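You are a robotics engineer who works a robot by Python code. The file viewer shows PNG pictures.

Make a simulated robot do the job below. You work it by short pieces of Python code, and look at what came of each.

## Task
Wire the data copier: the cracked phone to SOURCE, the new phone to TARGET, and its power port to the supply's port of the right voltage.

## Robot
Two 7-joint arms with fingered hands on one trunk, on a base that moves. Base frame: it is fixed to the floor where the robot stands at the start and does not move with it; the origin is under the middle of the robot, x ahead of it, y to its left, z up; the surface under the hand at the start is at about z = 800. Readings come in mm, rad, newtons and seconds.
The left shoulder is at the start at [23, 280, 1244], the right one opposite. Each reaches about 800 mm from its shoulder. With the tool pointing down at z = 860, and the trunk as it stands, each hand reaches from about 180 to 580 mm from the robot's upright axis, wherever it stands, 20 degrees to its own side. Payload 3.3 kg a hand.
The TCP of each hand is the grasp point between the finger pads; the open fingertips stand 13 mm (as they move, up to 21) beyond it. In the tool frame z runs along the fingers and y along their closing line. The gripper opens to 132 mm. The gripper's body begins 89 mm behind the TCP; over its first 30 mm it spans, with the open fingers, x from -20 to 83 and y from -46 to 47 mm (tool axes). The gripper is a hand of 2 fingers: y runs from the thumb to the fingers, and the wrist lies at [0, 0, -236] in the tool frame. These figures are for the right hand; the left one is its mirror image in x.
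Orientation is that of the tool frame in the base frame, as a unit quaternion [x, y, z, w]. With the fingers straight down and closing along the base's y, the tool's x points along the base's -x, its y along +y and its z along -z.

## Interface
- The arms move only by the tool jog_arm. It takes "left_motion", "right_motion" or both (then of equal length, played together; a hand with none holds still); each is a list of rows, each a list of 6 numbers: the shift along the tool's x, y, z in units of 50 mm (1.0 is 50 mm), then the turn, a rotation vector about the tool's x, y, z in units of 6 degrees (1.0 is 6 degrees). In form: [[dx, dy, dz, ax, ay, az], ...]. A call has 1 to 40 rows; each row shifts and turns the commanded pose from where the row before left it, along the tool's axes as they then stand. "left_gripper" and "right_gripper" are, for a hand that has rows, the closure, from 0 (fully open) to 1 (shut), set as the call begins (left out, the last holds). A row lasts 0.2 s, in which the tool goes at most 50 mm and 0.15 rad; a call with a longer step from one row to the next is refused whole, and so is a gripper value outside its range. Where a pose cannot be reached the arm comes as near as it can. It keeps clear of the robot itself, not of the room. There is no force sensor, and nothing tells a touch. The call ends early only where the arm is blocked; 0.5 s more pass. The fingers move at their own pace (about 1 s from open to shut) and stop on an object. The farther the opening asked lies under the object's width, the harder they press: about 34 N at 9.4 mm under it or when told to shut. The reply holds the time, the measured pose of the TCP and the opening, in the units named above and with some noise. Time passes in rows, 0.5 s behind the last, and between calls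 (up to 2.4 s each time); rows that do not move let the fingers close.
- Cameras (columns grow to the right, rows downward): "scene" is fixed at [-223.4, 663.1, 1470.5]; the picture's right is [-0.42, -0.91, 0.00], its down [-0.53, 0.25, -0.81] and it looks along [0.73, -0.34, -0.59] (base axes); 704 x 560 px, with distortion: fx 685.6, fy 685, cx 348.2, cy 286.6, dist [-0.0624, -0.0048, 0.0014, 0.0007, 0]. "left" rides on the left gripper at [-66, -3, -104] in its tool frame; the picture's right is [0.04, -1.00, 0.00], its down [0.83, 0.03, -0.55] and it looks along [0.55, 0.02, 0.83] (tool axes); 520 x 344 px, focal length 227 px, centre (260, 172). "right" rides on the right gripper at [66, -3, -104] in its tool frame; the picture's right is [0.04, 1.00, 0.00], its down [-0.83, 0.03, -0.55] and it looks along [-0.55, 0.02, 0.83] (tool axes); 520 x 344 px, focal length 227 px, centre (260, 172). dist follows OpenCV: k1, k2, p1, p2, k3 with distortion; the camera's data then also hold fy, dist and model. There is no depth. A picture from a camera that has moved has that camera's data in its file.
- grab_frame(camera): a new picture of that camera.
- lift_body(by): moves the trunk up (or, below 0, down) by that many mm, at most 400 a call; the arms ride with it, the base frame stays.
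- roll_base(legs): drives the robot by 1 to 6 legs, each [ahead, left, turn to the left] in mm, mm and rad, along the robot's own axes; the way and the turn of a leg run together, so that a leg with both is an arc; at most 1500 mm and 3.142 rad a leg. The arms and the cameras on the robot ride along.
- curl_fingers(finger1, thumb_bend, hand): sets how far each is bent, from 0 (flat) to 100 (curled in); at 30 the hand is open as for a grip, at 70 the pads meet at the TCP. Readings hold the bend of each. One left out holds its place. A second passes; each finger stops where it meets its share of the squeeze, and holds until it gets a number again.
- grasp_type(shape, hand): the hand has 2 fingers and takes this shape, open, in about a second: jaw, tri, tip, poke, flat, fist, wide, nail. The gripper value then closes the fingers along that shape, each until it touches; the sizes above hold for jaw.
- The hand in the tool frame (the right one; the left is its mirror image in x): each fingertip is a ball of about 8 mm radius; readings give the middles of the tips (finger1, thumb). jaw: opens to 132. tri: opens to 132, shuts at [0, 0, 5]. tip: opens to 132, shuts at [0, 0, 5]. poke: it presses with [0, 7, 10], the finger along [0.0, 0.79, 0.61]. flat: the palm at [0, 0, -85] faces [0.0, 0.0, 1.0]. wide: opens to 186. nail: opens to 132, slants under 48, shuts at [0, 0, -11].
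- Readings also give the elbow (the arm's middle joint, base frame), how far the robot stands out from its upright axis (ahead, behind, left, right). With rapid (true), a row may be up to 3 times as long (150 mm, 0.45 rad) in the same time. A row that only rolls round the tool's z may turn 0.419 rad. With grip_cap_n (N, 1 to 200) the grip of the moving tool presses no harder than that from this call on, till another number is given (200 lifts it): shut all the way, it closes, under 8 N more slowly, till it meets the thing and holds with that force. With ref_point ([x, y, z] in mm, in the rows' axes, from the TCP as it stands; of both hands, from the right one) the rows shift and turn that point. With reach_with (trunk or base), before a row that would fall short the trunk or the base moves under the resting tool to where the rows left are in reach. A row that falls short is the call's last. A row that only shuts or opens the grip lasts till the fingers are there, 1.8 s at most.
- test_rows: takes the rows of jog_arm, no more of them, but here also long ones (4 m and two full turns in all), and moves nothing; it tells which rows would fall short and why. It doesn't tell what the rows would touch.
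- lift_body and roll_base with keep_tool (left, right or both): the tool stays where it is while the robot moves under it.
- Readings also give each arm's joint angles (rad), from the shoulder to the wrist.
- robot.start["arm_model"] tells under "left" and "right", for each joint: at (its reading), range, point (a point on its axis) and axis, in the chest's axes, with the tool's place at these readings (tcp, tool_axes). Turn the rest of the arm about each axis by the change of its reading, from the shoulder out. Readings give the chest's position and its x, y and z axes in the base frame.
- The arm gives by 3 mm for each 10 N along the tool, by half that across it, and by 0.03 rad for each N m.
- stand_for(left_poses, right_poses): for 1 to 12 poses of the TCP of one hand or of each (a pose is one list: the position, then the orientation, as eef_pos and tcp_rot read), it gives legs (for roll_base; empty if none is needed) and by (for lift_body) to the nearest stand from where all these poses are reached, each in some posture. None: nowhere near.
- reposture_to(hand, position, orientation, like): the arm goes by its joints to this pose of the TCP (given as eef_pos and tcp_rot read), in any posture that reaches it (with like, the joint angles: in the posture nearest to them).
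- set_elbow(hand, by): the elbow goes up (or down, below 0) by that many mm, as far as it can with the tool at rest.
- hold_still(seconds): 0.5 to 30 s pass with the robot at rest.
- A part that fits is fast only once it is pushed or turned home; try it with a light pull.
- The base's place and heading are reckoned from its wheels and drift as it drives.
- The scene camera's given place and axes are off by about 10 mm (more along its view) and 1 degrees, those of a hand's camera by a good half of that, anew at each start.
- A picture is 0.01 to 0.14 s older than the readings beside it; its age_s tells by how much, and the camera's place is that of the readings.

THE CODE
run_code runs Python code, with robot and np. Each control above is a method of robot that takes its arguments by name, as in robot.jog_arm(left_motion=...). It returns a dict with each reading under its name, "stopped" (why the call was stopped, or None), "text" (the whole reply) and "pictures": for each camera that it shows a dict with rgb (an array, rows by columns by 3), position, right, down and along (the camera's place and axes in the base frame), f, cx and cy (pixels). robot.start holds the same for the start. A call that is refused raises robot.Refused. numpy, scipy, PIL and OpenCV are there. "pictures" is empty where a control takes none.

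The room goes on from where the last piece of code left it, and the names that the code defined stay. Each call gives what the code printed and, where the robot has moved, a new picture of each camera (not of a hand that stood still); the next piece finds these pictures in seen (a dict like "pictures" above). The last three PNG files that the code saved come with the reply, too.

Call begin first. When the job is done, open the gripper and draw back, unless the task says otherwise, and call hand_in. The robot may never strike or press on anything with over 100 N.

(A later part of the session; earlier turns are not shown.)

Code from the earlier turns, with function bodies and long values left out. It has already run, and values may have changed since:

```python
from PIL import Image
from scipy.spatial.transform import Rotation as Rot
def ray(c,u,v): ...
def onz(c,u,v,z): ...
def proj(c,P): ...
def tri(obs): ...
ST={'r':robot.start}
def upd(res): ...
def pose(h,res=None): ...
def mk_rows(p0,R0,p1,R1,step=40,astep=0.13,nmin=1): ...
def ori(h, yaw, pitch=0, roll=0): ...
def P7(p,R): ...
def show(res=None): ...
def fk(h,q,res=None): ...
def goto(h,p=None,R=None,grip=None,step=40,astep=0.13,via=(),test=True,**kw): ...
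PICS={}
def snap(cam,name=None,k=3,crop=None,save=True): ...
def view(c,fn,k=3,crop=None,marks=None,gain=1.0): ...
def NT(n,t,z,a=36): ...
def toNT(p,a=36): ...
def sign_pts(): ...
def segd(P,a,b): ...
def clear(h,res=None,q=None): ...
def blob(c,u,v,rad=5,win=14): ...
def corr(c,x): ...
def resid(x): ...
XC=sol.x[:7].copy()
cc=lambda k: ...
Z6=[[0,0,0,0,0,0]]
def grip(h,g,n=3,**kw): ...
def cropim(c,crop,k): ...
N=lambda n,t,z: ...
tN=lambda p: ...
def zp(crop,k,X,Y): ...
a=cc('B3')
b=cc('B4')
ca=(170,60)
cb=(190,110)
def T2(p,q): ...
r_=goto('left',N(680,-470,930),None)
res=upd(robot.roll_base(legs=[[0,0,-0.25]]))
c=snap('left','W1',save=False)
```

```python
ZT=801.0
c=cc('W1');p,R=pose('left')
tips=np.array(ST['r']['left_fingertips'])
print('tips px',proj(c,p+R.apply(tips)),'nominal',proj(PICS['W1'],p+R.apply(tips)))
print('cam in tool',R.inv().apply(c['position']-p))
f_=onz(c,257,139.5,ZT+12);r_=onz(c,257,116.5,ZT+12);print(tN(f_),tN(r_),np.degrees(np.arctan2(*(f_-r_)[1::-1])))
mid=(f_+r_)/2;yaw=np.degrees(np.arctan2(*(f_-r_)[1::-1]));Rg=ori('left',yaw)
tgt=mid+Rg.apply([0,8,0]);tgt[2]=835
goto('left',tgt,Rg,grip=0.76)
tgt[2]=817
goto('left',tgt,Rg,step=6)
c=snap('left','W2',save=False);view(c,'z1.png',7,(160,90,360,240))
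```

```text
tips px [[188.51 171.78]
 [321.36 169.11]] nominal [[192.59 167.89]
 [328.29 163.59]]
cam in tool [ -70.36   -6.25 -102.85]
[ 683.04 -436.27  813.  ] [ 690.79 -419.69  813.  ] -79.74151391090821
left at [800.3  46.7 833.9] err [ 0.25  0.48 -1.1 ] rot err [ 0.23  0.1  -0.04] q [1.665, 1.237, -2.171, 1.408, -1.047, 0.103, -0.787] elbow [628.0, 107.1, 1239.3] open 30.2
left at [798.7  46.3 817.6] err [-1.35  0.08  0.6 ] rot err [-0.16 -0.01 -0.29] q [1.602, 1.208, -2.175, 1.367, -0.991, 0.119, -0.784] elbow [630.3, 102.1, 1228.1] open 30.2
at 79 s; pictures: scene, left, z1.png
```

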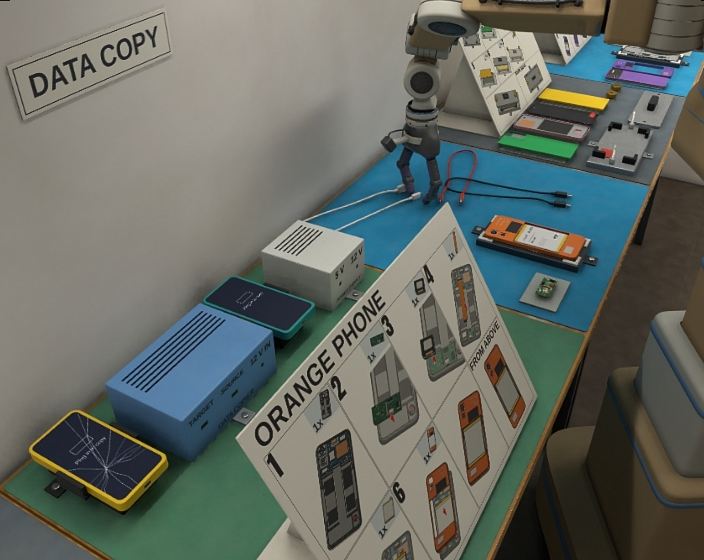

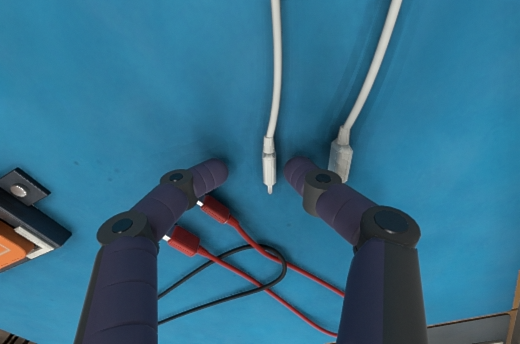

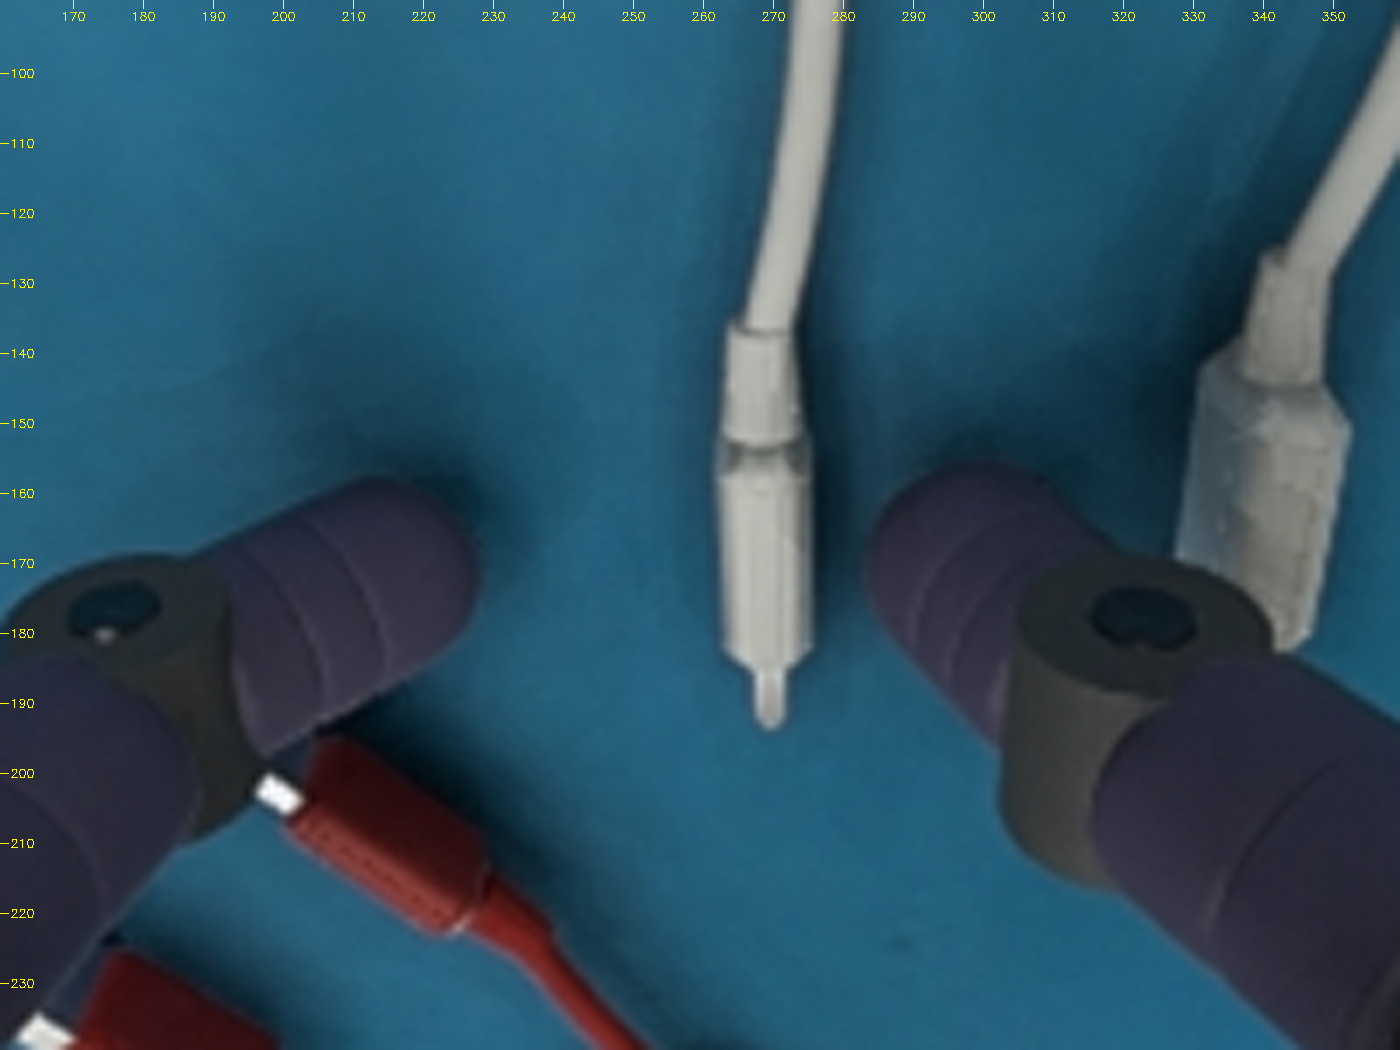

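```python
def jog(h,d,n=1,rot=(0,0,0),frame='tool',pad=0,**kw):
    p,R=pose(h);d=np.array(d,float);rot=np.array(rot,float)
    if frame=='base': d=R.inv().apply(d);rot=R.inv().apply(rot)
    rows=[]
    for i in range(n):
        Ri=Rot.from_rotvec(np.radians(rot)*i/n)
        rows.append([float(x) for x in np.r_[Ri.inv().apply(d/n)/50,rot/n/6]])
    res=upd(robot.jog_arm(**{h+'_motion':rows+Z6*pad},**kw));return res
jog('left',[0,11,0],6)
c=snap('left','W3',save=False);view(c,'z1.png',7,(160,90,360,240))
```

```text
at 81 s; pictures: scene, left, z1.png
```

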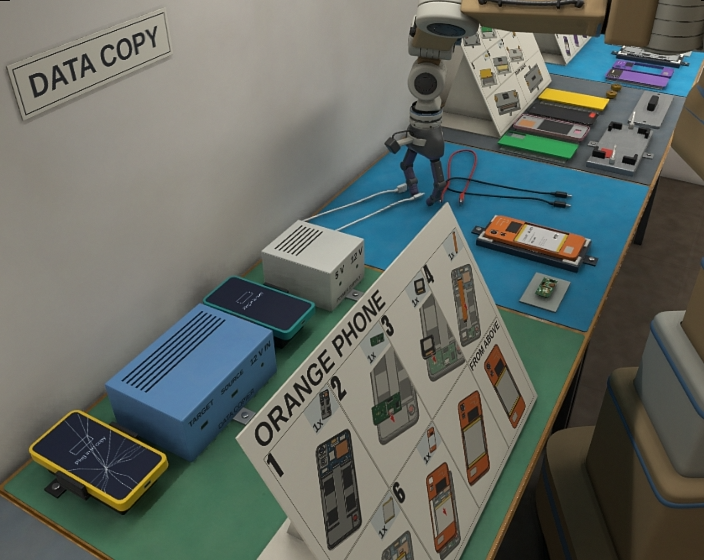

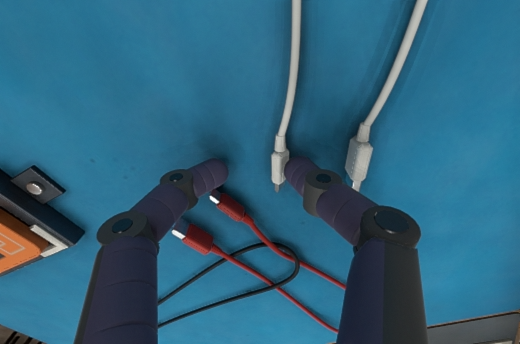

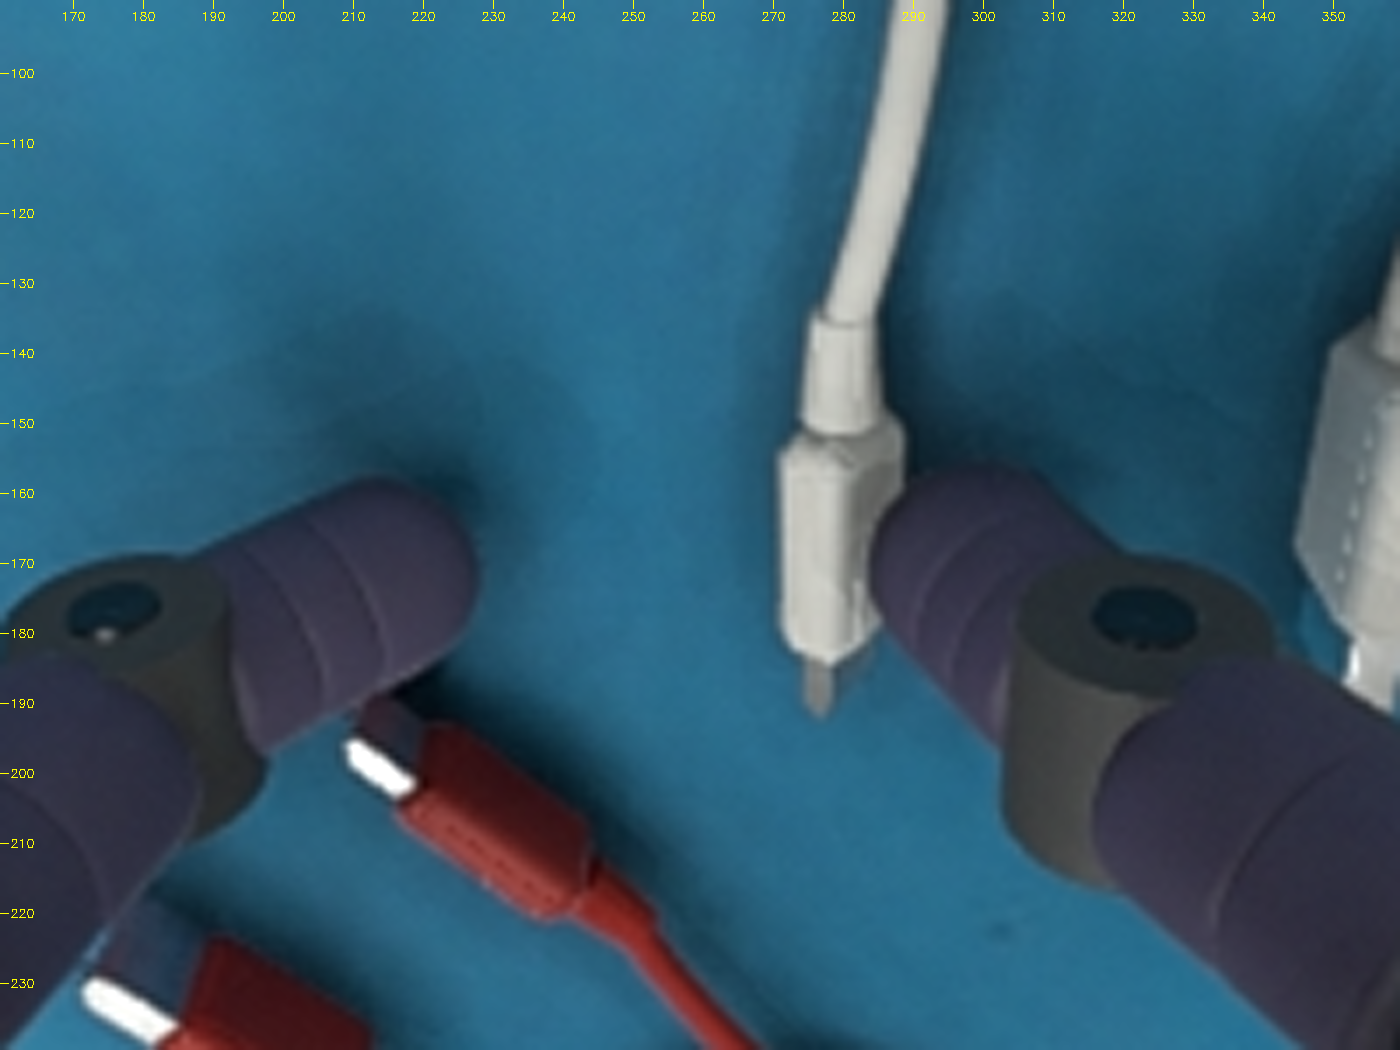

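```python
jog('left',[0,5,-1.0],4)
c=snap('left','W4',save=False);view(c,'z1.png',7,(160,90,360,240));print(pose('left')[0])
```

```text
[784.2  43.  817.7]
at 82 s; pictures: scene, left, z1.png
```

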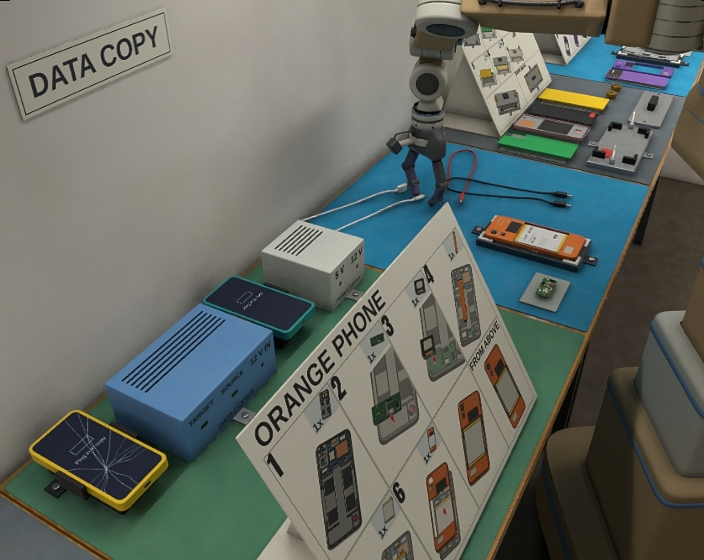

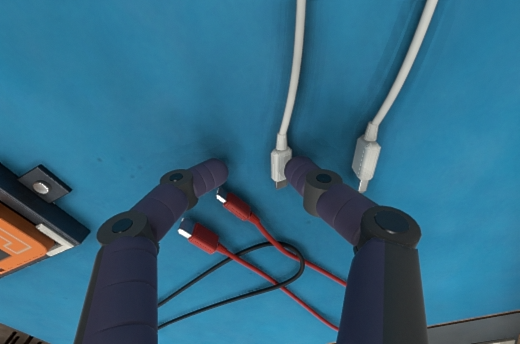

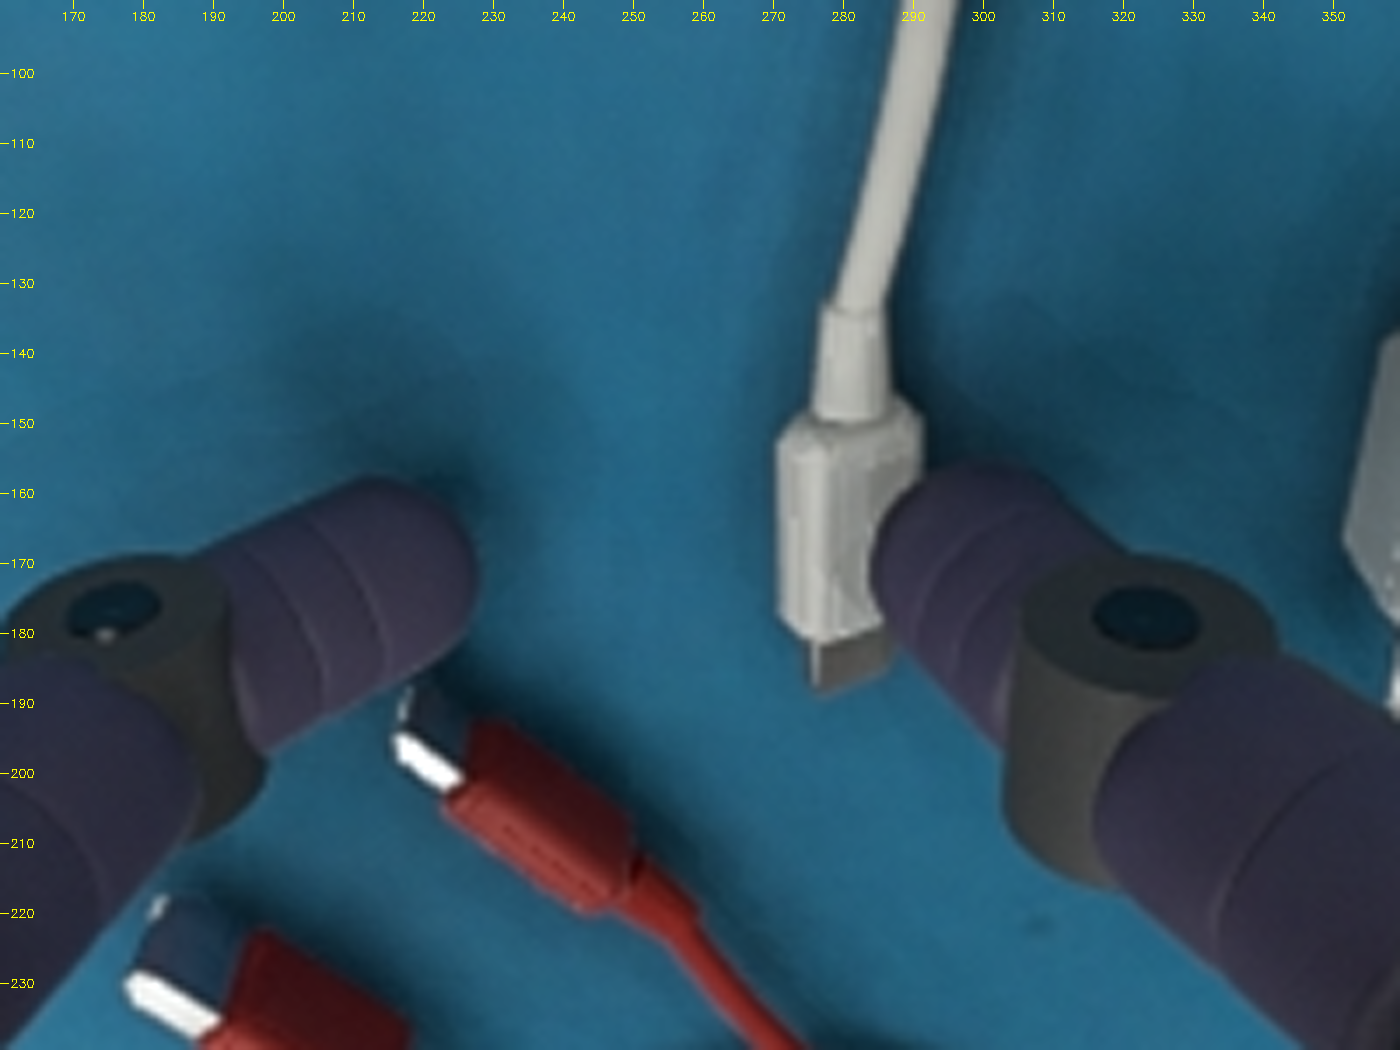

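```python
T=[]
jog('left',[0,4,-1.5],4);T.append(cropim(snap('left',save=False),(220,110,380,230),5));print(pose('left')[0])
jog('left',[0,3,-0.5],3);T.append(cropim(snap('left',save=False),(220,110,380,230),5));print(pose('left')[0])
jog('left',[0,0,-12],4);T.append(cropim(snap('left',save=False),(220,110,380,230),5));print(pose('left')[0])
upd(robot.hold_still(seconds=2));T.append(cropim(snap('left',save=False),(220,110,380,230),5))
Image.fromarray(np.vstack([np.hstack(T[:2]),np.hstack(T[2:])])).save('m.png')
```

```text
[779.9  41.2 820.4]
[778.6  40.9 820.9]
[777.5  41.6 831.9]
at 87 s; pictures: scene, left, m.png
```

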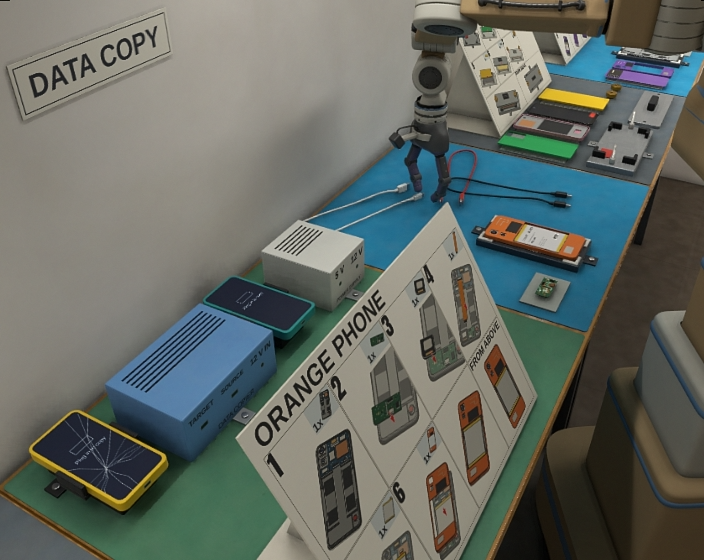

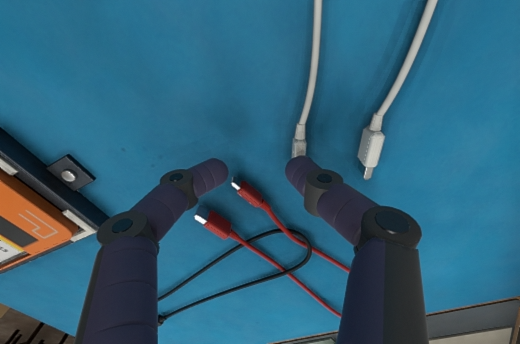

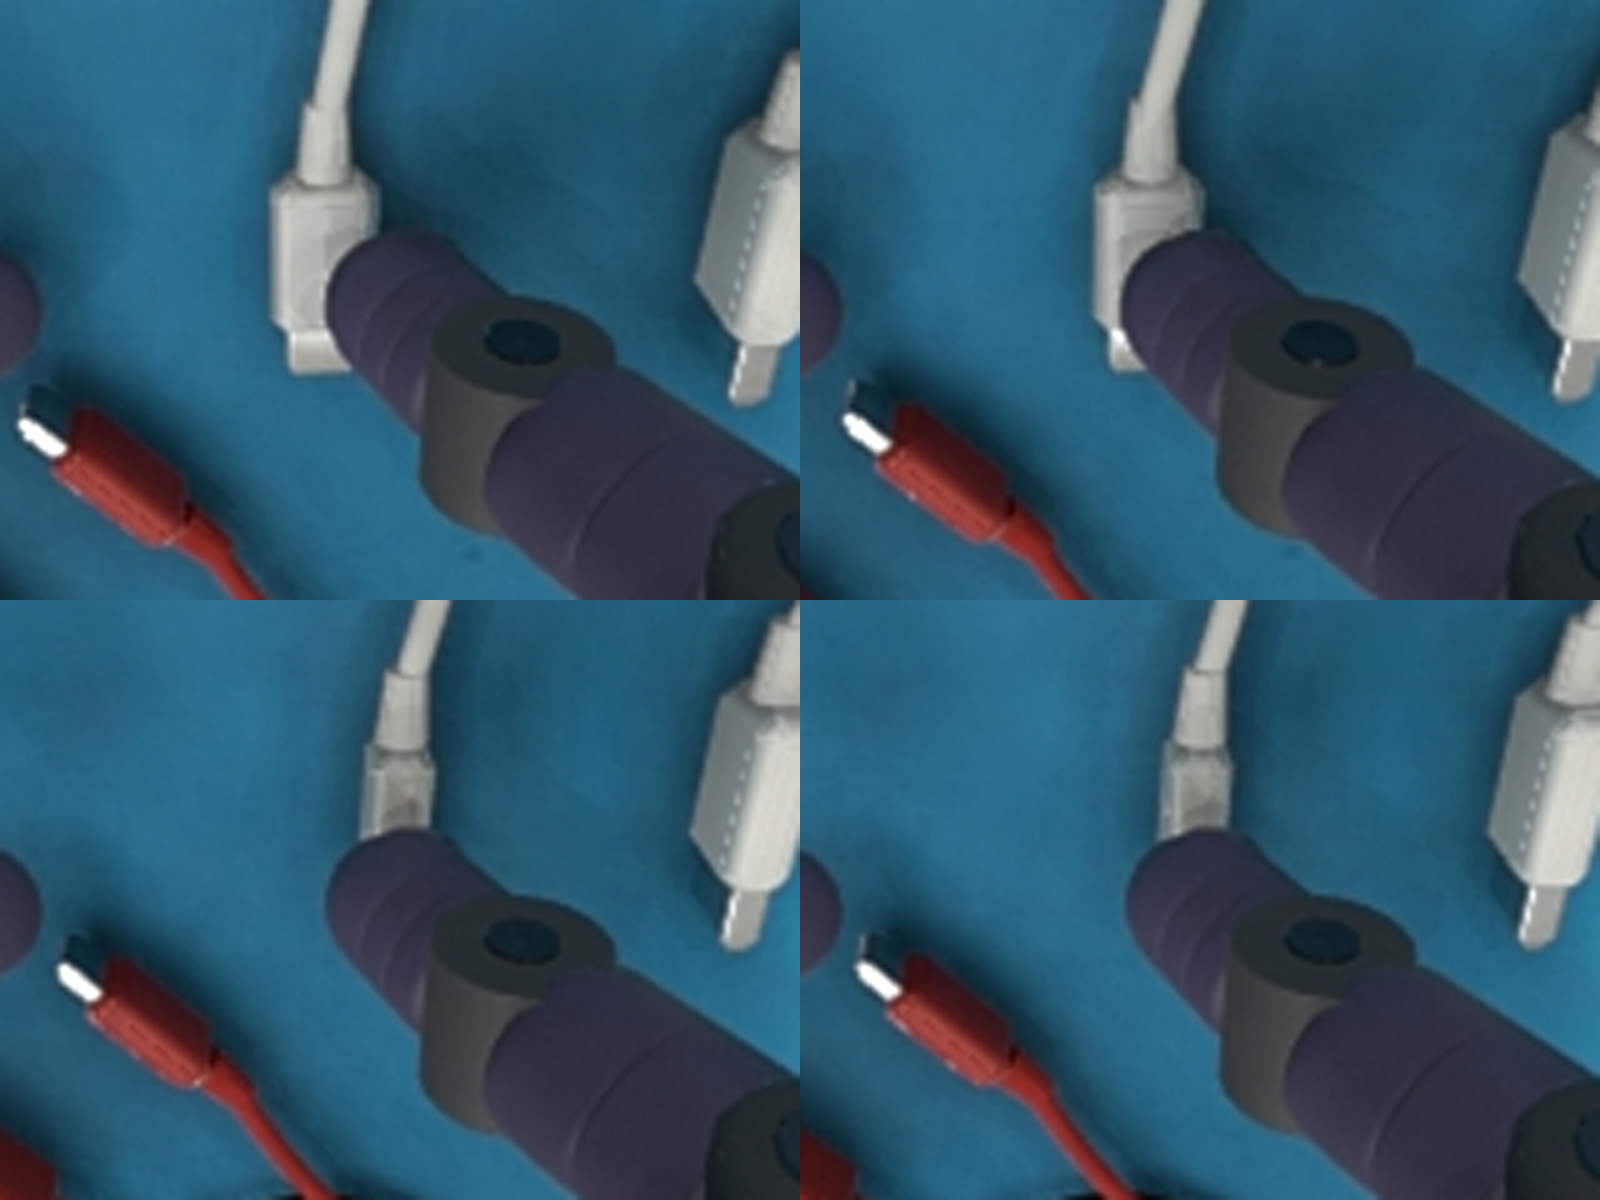

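```python
goto('left',mid+[0,0,835-mid[2]],Rg)
c=snap('left','W5',save=False);c=cc('W5');view(c,'z1.png',7,(160,90,360,240),marks=proj(c,[f_,r_]))
```

```text
left at [807.7  47.7 836.5] err [-0.23  0.05  1.5 ] rot err [0.23 0.1  0.12] q [1.644, 1.215, -2.142, 1.354, -1.063, 0.122, -0.819] elbow [630.6, 101.0, 1236.7] open 30.9
at 88 s; pictures: scene, left, z1.png
```

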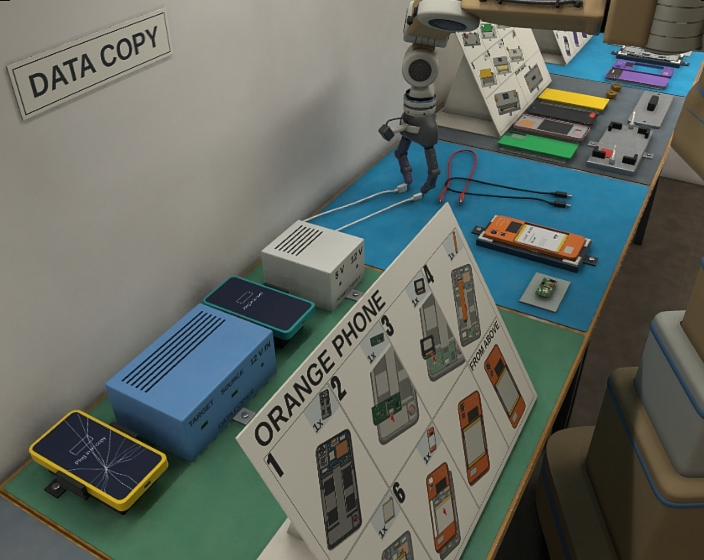

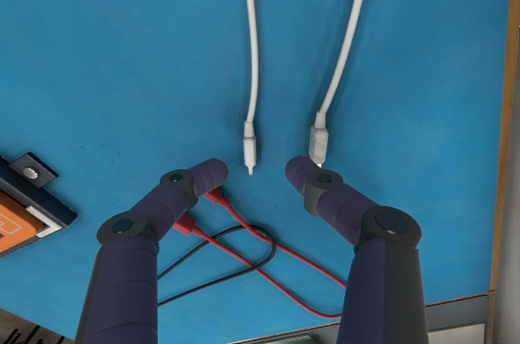

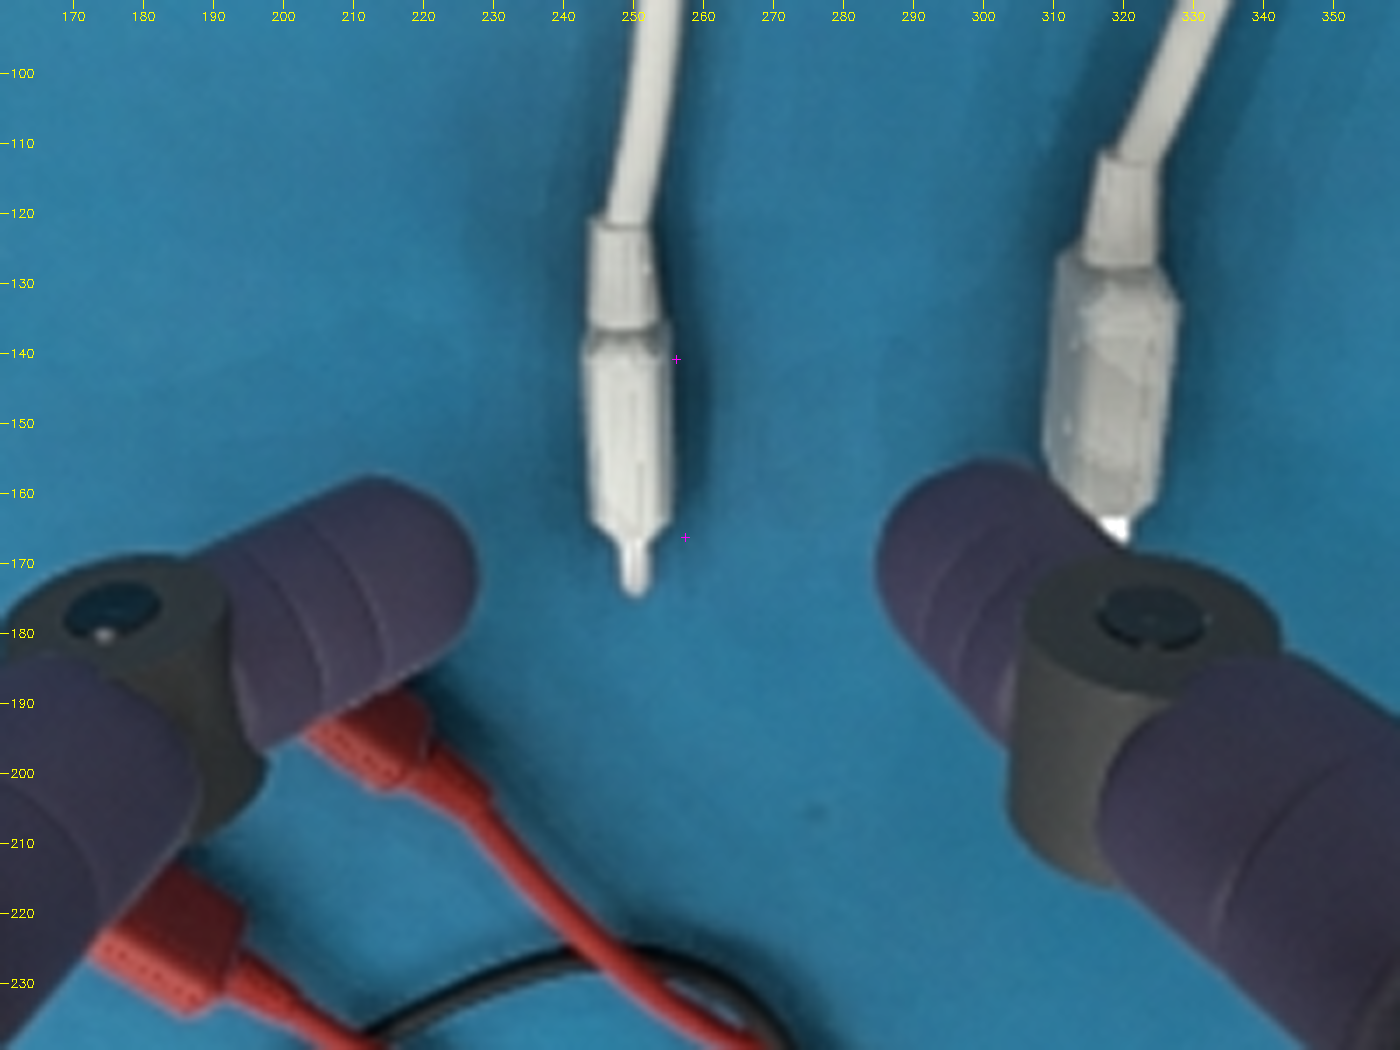

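```python
c=cc('W5');f_=onz(c,249.8,165.5,ZT+12);r_=onz(c,249,140,ZT+12);mid=(f_+r_)/2
goto('left',[mid[0],mid[1],818],Rg,step=8)
for i in range(6):
    res=jog('left',[0,0,1.2]);print(res['left_eef_pos'],res['left_fingertips'],res['left_opening'],proj(cc('W5'),mid), blob(snap('left',save=False),284,221,6)[:2])
c=snap('left','W6',save=False);view(c,'z1.png',7,(160,90,360,240))
```

```text
left at [802.6  46.4 818.2] err [-0.67 -1.15  0.2 ] rot err [ 0.    0.   -0.04] q [1.581, 1.203, -2.143, 1.346, -1.004, 0.119, -0.803] elbow [632.0, 98.1, 1229.6] open 30.9
[803.0, 48.5, 815.8] [[-0.5, 23.8, 5.3], [0.3, -25.1, 5.1]] 30.9 [249.41 153.2 ] (np.float64(283.8901179941003), np.float64(225.49090462143562))
[803.5, 45.7, 813.9] [[-0.5, 23.8, 5.3], [0.3, -25.1, 5.1]] 30.9 [249.41 153.2 ] (np.float64(283.1566047471621), np.float64(226.61790505675958))
[803.4, 45.6, 813.6] [[-0.5, 23.8, 5.3], [0.3, -25.1, 5.1]] 31.0 [249.41 153.2 ] (np.float64(282.8370967741935), np.float64(226.68548387096774))
[803.3, 47.0, 812.9] [[0.0, 23.2, 5.3], [-0.1, -24.0, 3.8]] 32.0 [249.41 153.2 ] (np.float64(283.27811860940693), np.float64(226.99744376278124))
[803.4, 47.0, 812.7] [[0.0, 23.2, 5.3], [0.3, -23.2, 3.7]] 31.7 [249.41 153.2 ] (np.float64(283.9264705882353), np.float64(227.47497420020642))
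[803.5, 47.0, 812.7] [[0.0, 23.2, 5.3], [0.3, -23.2, 3.7]] 31.7 [249.41 153.2 ] (np.float64(283.4576677316294), np.float64(227.35915867944618))
at 92 s; pictures: scene, left, z1.png
```

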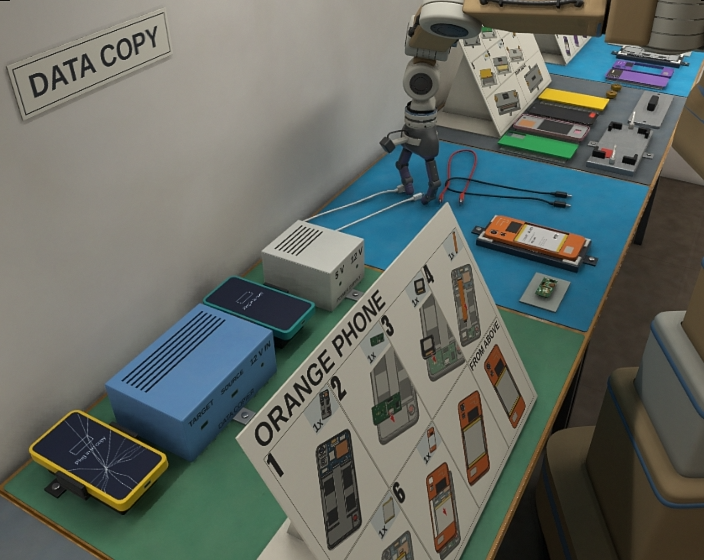

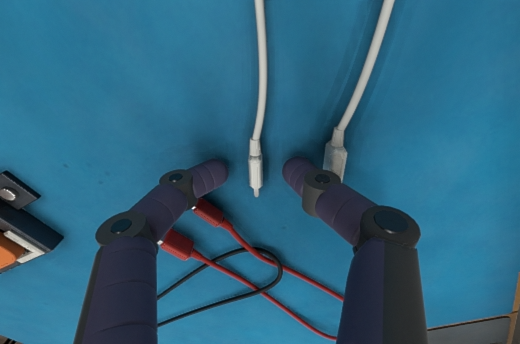

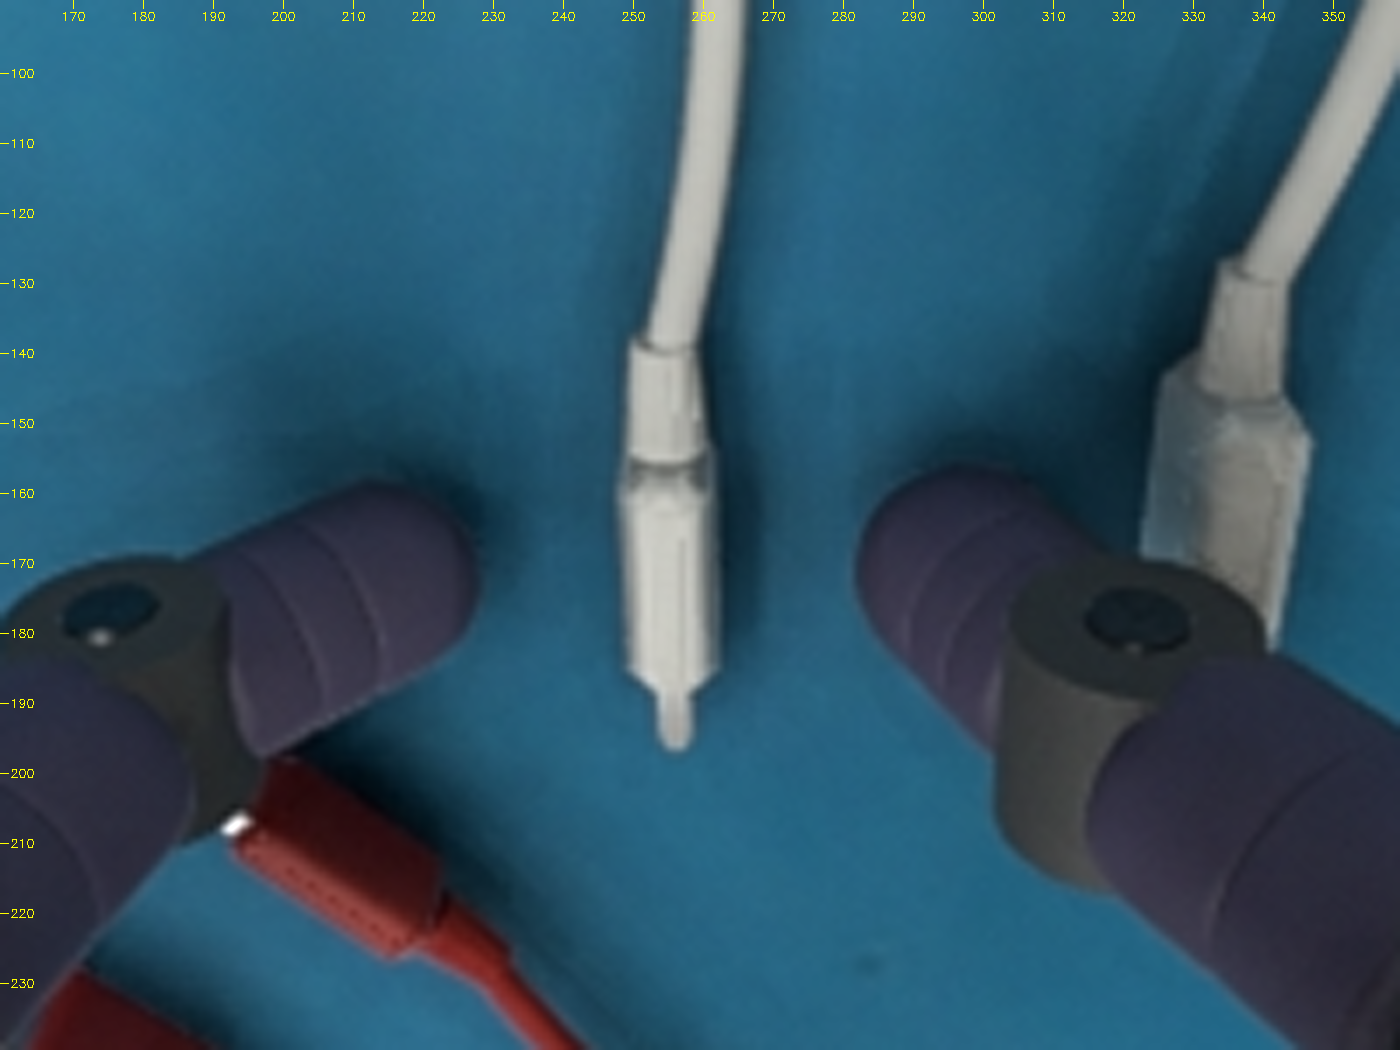

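```python
EST={}
def est_reset(h):
    p,R=pose(h);EST[h]=dict(p=p,R=R,vp=0.64,vr=0.04,last=p.copy())
def est_rows(h,rows,update=True):
    E=EST[h];p,R=E['p'].copy(),E['R'];p_0,R_0=p.copy(),R
    for r_ in rows:
        p=p+R.apply(np.array(r_[:3])*50);R=R*Rot.from_rotvec(np.radians(6)*np.array(r_[3:]))
    d=np.linalg.norm(p-p_0);a=np.degrees((R_0.inv()*R).magnitude())
    E['vp']+=(0.006*d)**2+(0.015*a)**2+(0.002 if d+a>0 else 0);E['vr']+=(0.0007*d)**2+(0.004*a)**2
    pm,Rm=pose(h);E['innov']=pm-p;E['rinnov']=np.degrees((Rm*R.inv()).as_rotvec())
    if update and np.linalg.norm(pm-E['last'])>0.35:
        K=E['vp']/(E['vp']+0.64);p=p+K*(pm-p);E['vp']*=1-K
        K=E['vr']/(E['vr']+0.04);R=Rot.from_rotvec(K*(Rm*R.inv()).as_rotvec())*R;E['vr']*=1-K
    E['p'],E['R'],E['last']=p,R,pm
def ep(h): return EST[h]['p'].copy(),EST[h]['R']
def play(h,rows,grip=None,update=True,**kw):
    for i in range(0,len(rows),40):
        a={h+'_motion':rows[i:i+40]}
        if grip is not None:a[h+'_gripper']=grip
        res=upd(robot.jog_arm(**a,**kw))
        if res['stopped']: est_reset(h);break
        est_rows(h,rows[i:i+40],update)
        if update and np.linalg.norm(EST[h]['innov'])>5: print('big innov',EST[h]['innov']);est_reset(h)
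    return res
def goto(h,p=None,R=None,grip=None,step=40,astep=0.13,via=(),test=True,quiet=False,update=True,pad=0,**kw):
    p0,R0=ep(h);rows=[]
    for pp,RR in list(via)+[(p,R)]:
        pp=p0 if pp is None else np.array(pp,float);RR=R0 if RR is None else RR
        rows+=mk_rows(p0,R0,pp,RR,step,astep);p0,R0=pp,RR
    if test:
        t=robot.test_rows(**{h+'_motion':rows[:40]})['text']
        if 'every row is in reach' not in t:
            print('NOT MOVED:',t);return None
    res=play(h,rows+Z6*pad,grip,update,**kw)
    if not quiet: print(h,'NT',tN(ep(h)[0]),'innov',EST[h].get('innov'),EST[h].get('rinnov'),'q',res[h+'_joint angles'],'elb',res[h+'_elbow'],'open',res[h+'_opening'])
    return res
def jog(h,d,n=1,rot=(0,0,0),frame='tool',pad=0,update=True,grip=None,**kw):
    p,R=ep(h);d=np.array(d,float);rot=np.array(rot,float)
    if frame=='base': d=R.inv().apply(d);rot=R.inv().apply(rot)
    rows=[]
    for i in range(n):
        Ri=Rot.from_rotvec(np.radians(rot)*i/n)
        rows.append([float(x) for x in np.r_[Ri.inv().apply(d/n)/50,rot/n/6]])
    return play(h,rows+Z6*pad,grip,update,**kw)
# camera mounts in the tool frame
def mount_from(c,res,h):
    p,R=pose(h,res);M=np.stack([c['right'],c['down'],c['along']],1);U,_,Vt=np.linalg.svd(M)
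    return R.inv().apply(c['position']-p),R.inv()*Rot.from_matrix(U@Vt)
c=snap('left',save=False);MN={'left':mount_from(c,ST['r'],'left')}
c=snap('right',save=False);MN['right']=mount_from(c,ST['r'],'right')
for h in MN:print(MN[h][0],MN[h][1].as_matrix().T)
XCAL={'left':XC.copy(),'right':np.zeros(7)}
def camat(h,p,R,rgb=None,x=None):
    t,Rc=MN[h];M=(R*Rc).as_matrix()
    return corr(dict(rgb=rgb,position=p+R.apply(t),right=M[:,0],down=M[:,1],along=M[:,2],f=227.1,cx=260.,cy=172.),XCAL[h] if x is None else x)
def shot(h,name=None,n=1):
    ims=[robot.grab_frame(camera=h)['pictures'][h]['rgb'] for i in range(n)]
    im=np.mean(ims,0).round().astype(np.uint8);p,R=ep(h)
    c=camat(h,p,R,im);c['tp'],c['tR'],c['h']=p,R,h;c['tips']=np.array(ST['r'][h+'_fingertips'])
    if name:PICS[name]=c
    return c
upd(robot.jog_arm(left_motion=[[0,0,-4.2/50,0,0,0]]+Z6));est_reset('left');est_reset('right');print(ep('left')[0])
grip('left',1.0,4,grip_cap_n=20)
a=shot('left')
jog('left',[0,0,-40],5);b=shot('left');print(ST['r']['left_opening'],ST['r']['left_fingertips'])
Image.fromarray(np.hstack([cropim(x,(190,90,320,230),6) for x in (a,b)])).save('m.png')
```

```text
[ -66.41   -2.01 -102.7 ] [[ 0.04 -1.   -0.  ]
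 [ 0.83  0.03 -0.55]
 [ 0.55  0.02  0.83]]
[  64.86   -2.71 -104.74] [[ 0.04  1.    0.  ]
 [-0.83  0.03 -0.55]
 [-0.55  0.02  0.83]]
[803.   46.7 813.8]
grip 1.0 open 3.0 [[0.3, 11.8, 5.8], [-1.3, -9.9, 5.8]] [68.0, 70.0]
5.5 [[-0.7, 9.4, 4.3], [0.7, -7.6, 4.0]]
at 96 s; pictures: scene, left, m.png
```

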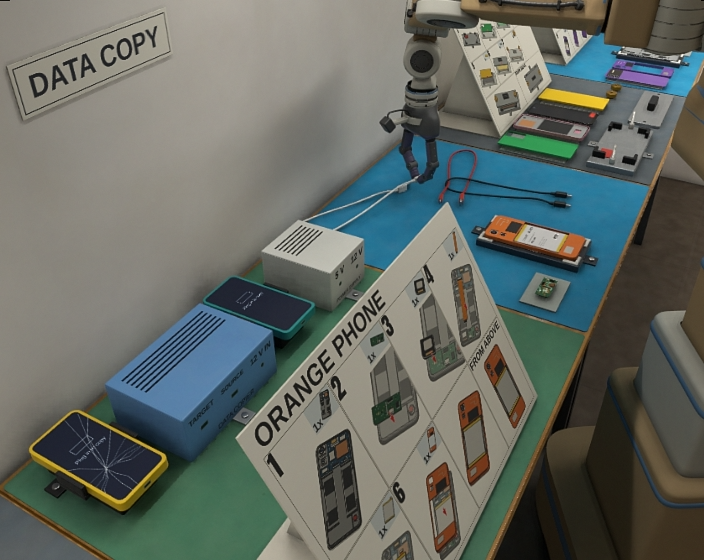

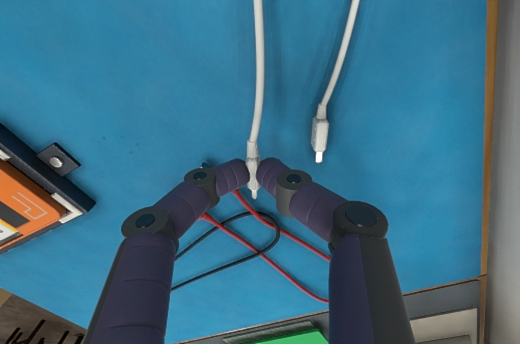

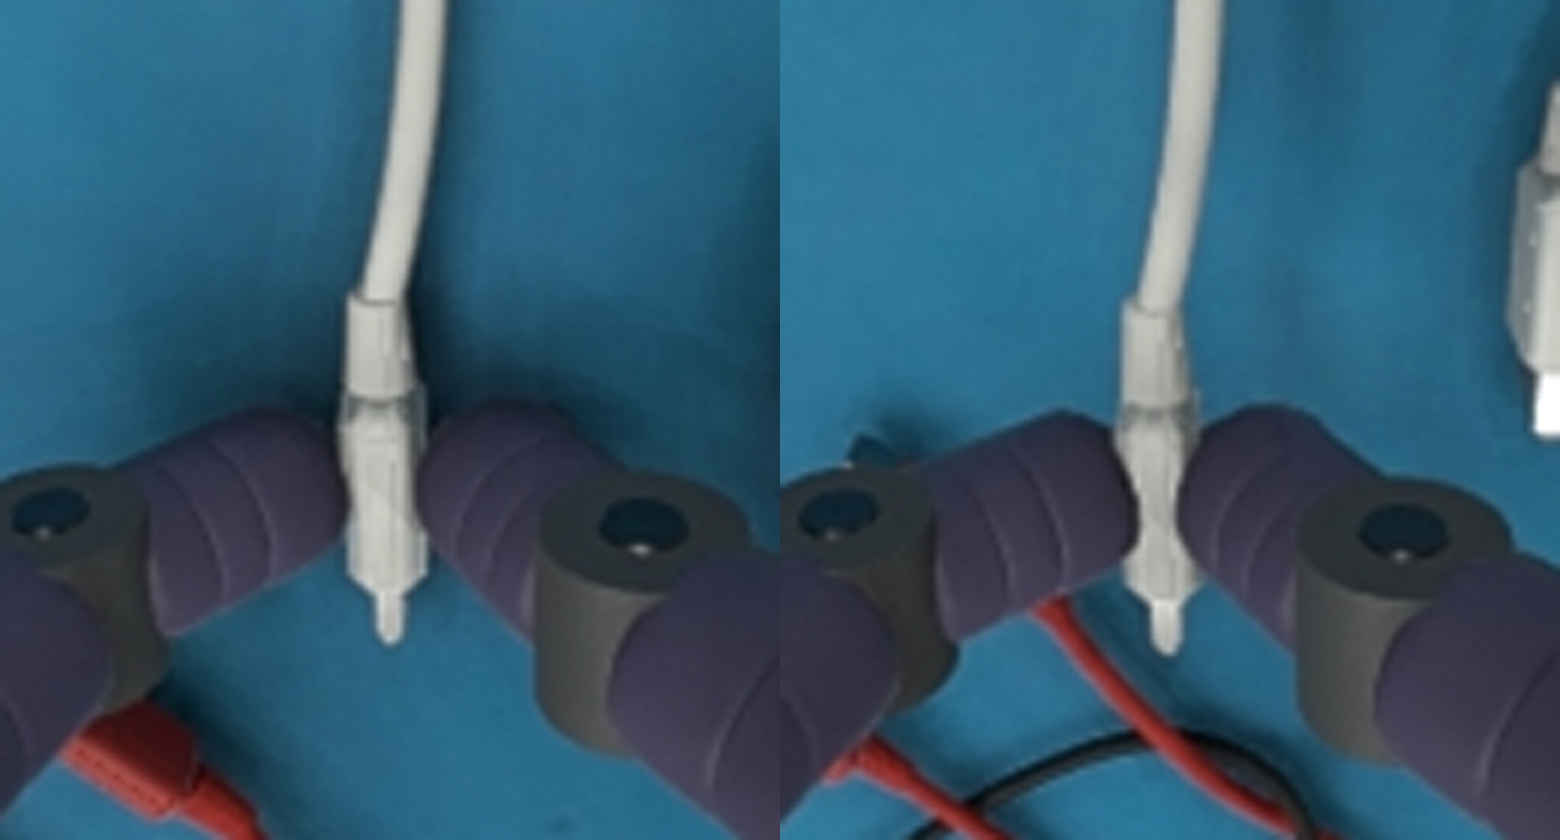

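```python
def ortho(M):
    U,_,Vt=np.linalg.svd(M);return Rot.from_matrix(U@Vt)
MN['left']=(np.array([-66,-3,-104.]),ortho(np.array([[0.0408,-0.9992,0],[0.8329,0.034,-0.5523],[0.5519,0.0222,0.8336]]).T))
MN['right']=(np.array([66,-3,-104.]),ortho(np.array([[0.0408,0.9992,0],[-0.8329,0.034,-0.5523],[-0.5519,0.0222,0.8336]]).T))
def scene(crop=(0,0,704,560),k=2): return cropim(robot.grab_frame(camera='scene')['pictures']['scene'],crop,k)
T=[]
for tgt in [N(670,-420,920),N(650,-390,1000),N(630,-360,1080)]:
    goto('left',tgt,None,step=20);T.append(scene((270,20,520,300),2))
Image.fromarray(np.hstack(T)).save('m.png')
```

```text
left NT [ 670.22 -420.21  920.22] innov [ 0.69 -0.09  0.5 ] [ 0.01 -0.08  0.04] q [1.878, 1.344, -2.016, 1.545, -1.41, 0.068, -0.789] elb [604.4, 126.0, 1261.5] open 5.5
NOT MOVED: left hand would fall short: row 4, 5 (row 4: joint 3, 5 at its end (1 is at the shoulder); short by 17.0 mm and 0.0 rad; another posture of the arm reaches the last pose; with reach_with the robot looks for a place from which the rows are in reach)
left fingertips at the last pose, as now bent (base frame): [[746.0, 55.0, 997.0], [764.0, 59.0, 997.0]]
NOT MOVED: left hand would fall short: row 3, 4, 5, 6, 7, 8, 9 (row 3: joint 3, 5 at its end (1 is at the shoulder); short by 5.0 mm and 0.0 rad; another posture of the arm reaches the last pose; with reach_with the robot looks for a place from which the rows are in reach)
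left fingertips at the last pose, as now bent (base frame): [[712.0, 68.0, 1077.0], [730.0, 71.0, 1077.0]]
at 98 s; pictures: scene, left, m.png
```

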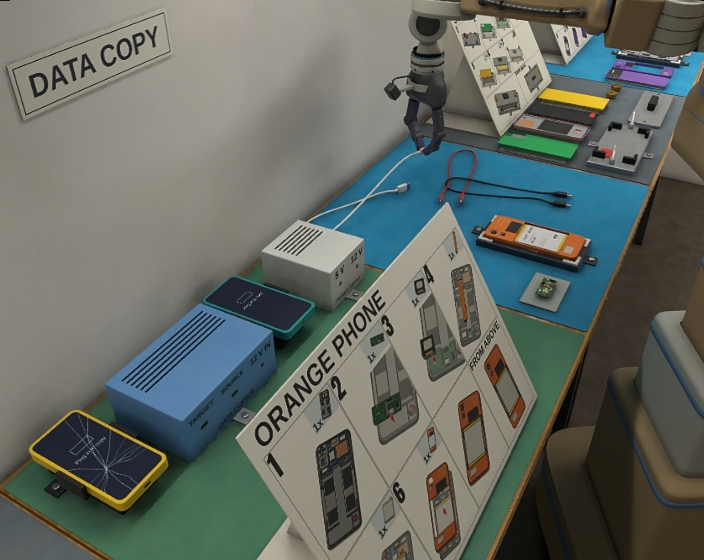

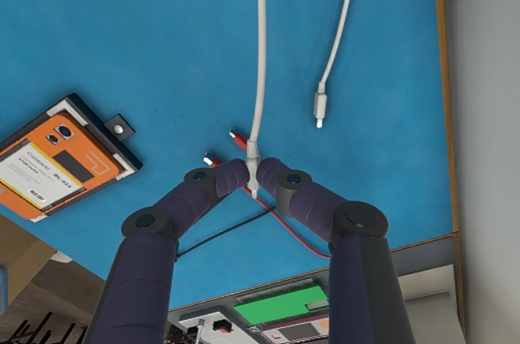

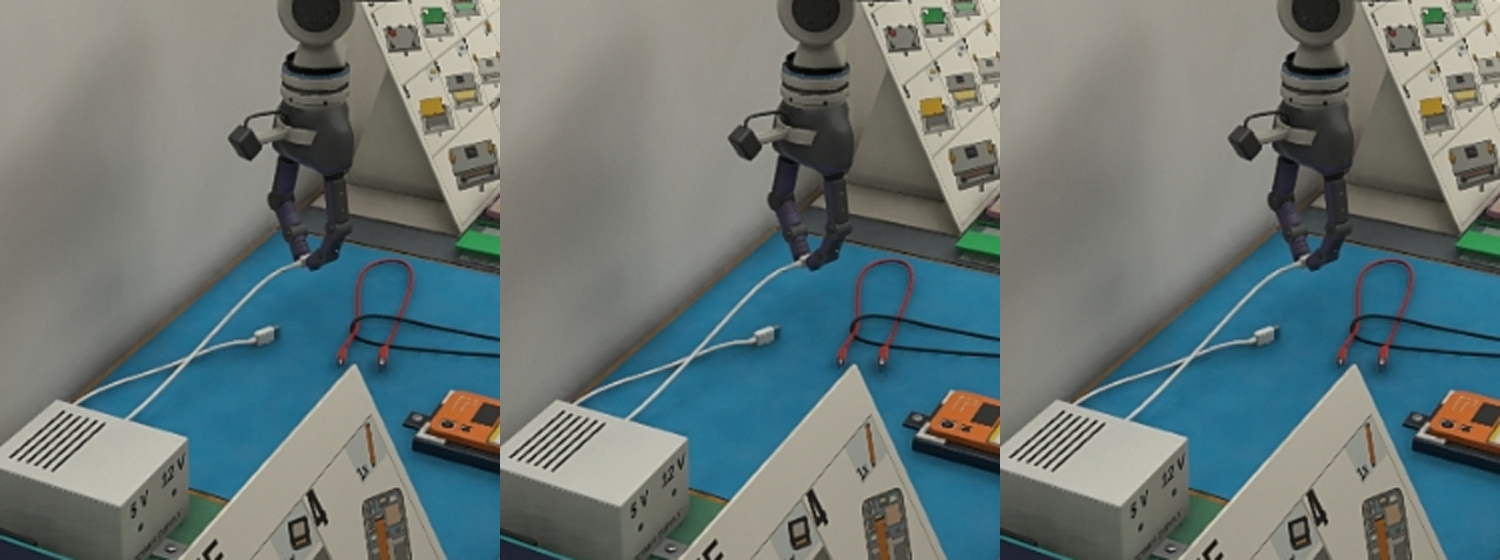

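```python
T=[]
for by in [110,110]:
    res=upd(robot.lift_body(by=by));est_reset('left');est_reset('right');print(tN(ep('left')[0]),res['chest position'],res['chest axes'][0])
    T.append(scene((230,0,520,300),2.5))
Image.fromarray(np.hstack(T)).save('m.png')
```

```text
[ 669.68 -420.25 1031.1 ] [282.5, -339.3, 1353.8] [0.9166, -0.3997, -0.0056]
[ 670.93 -419.54 1141.  ] [282.7, -338.6, 1464.5] [0.9166, -0.3997, -0.0029]
at 102 s; pictures: scene, right, left, m.png
```

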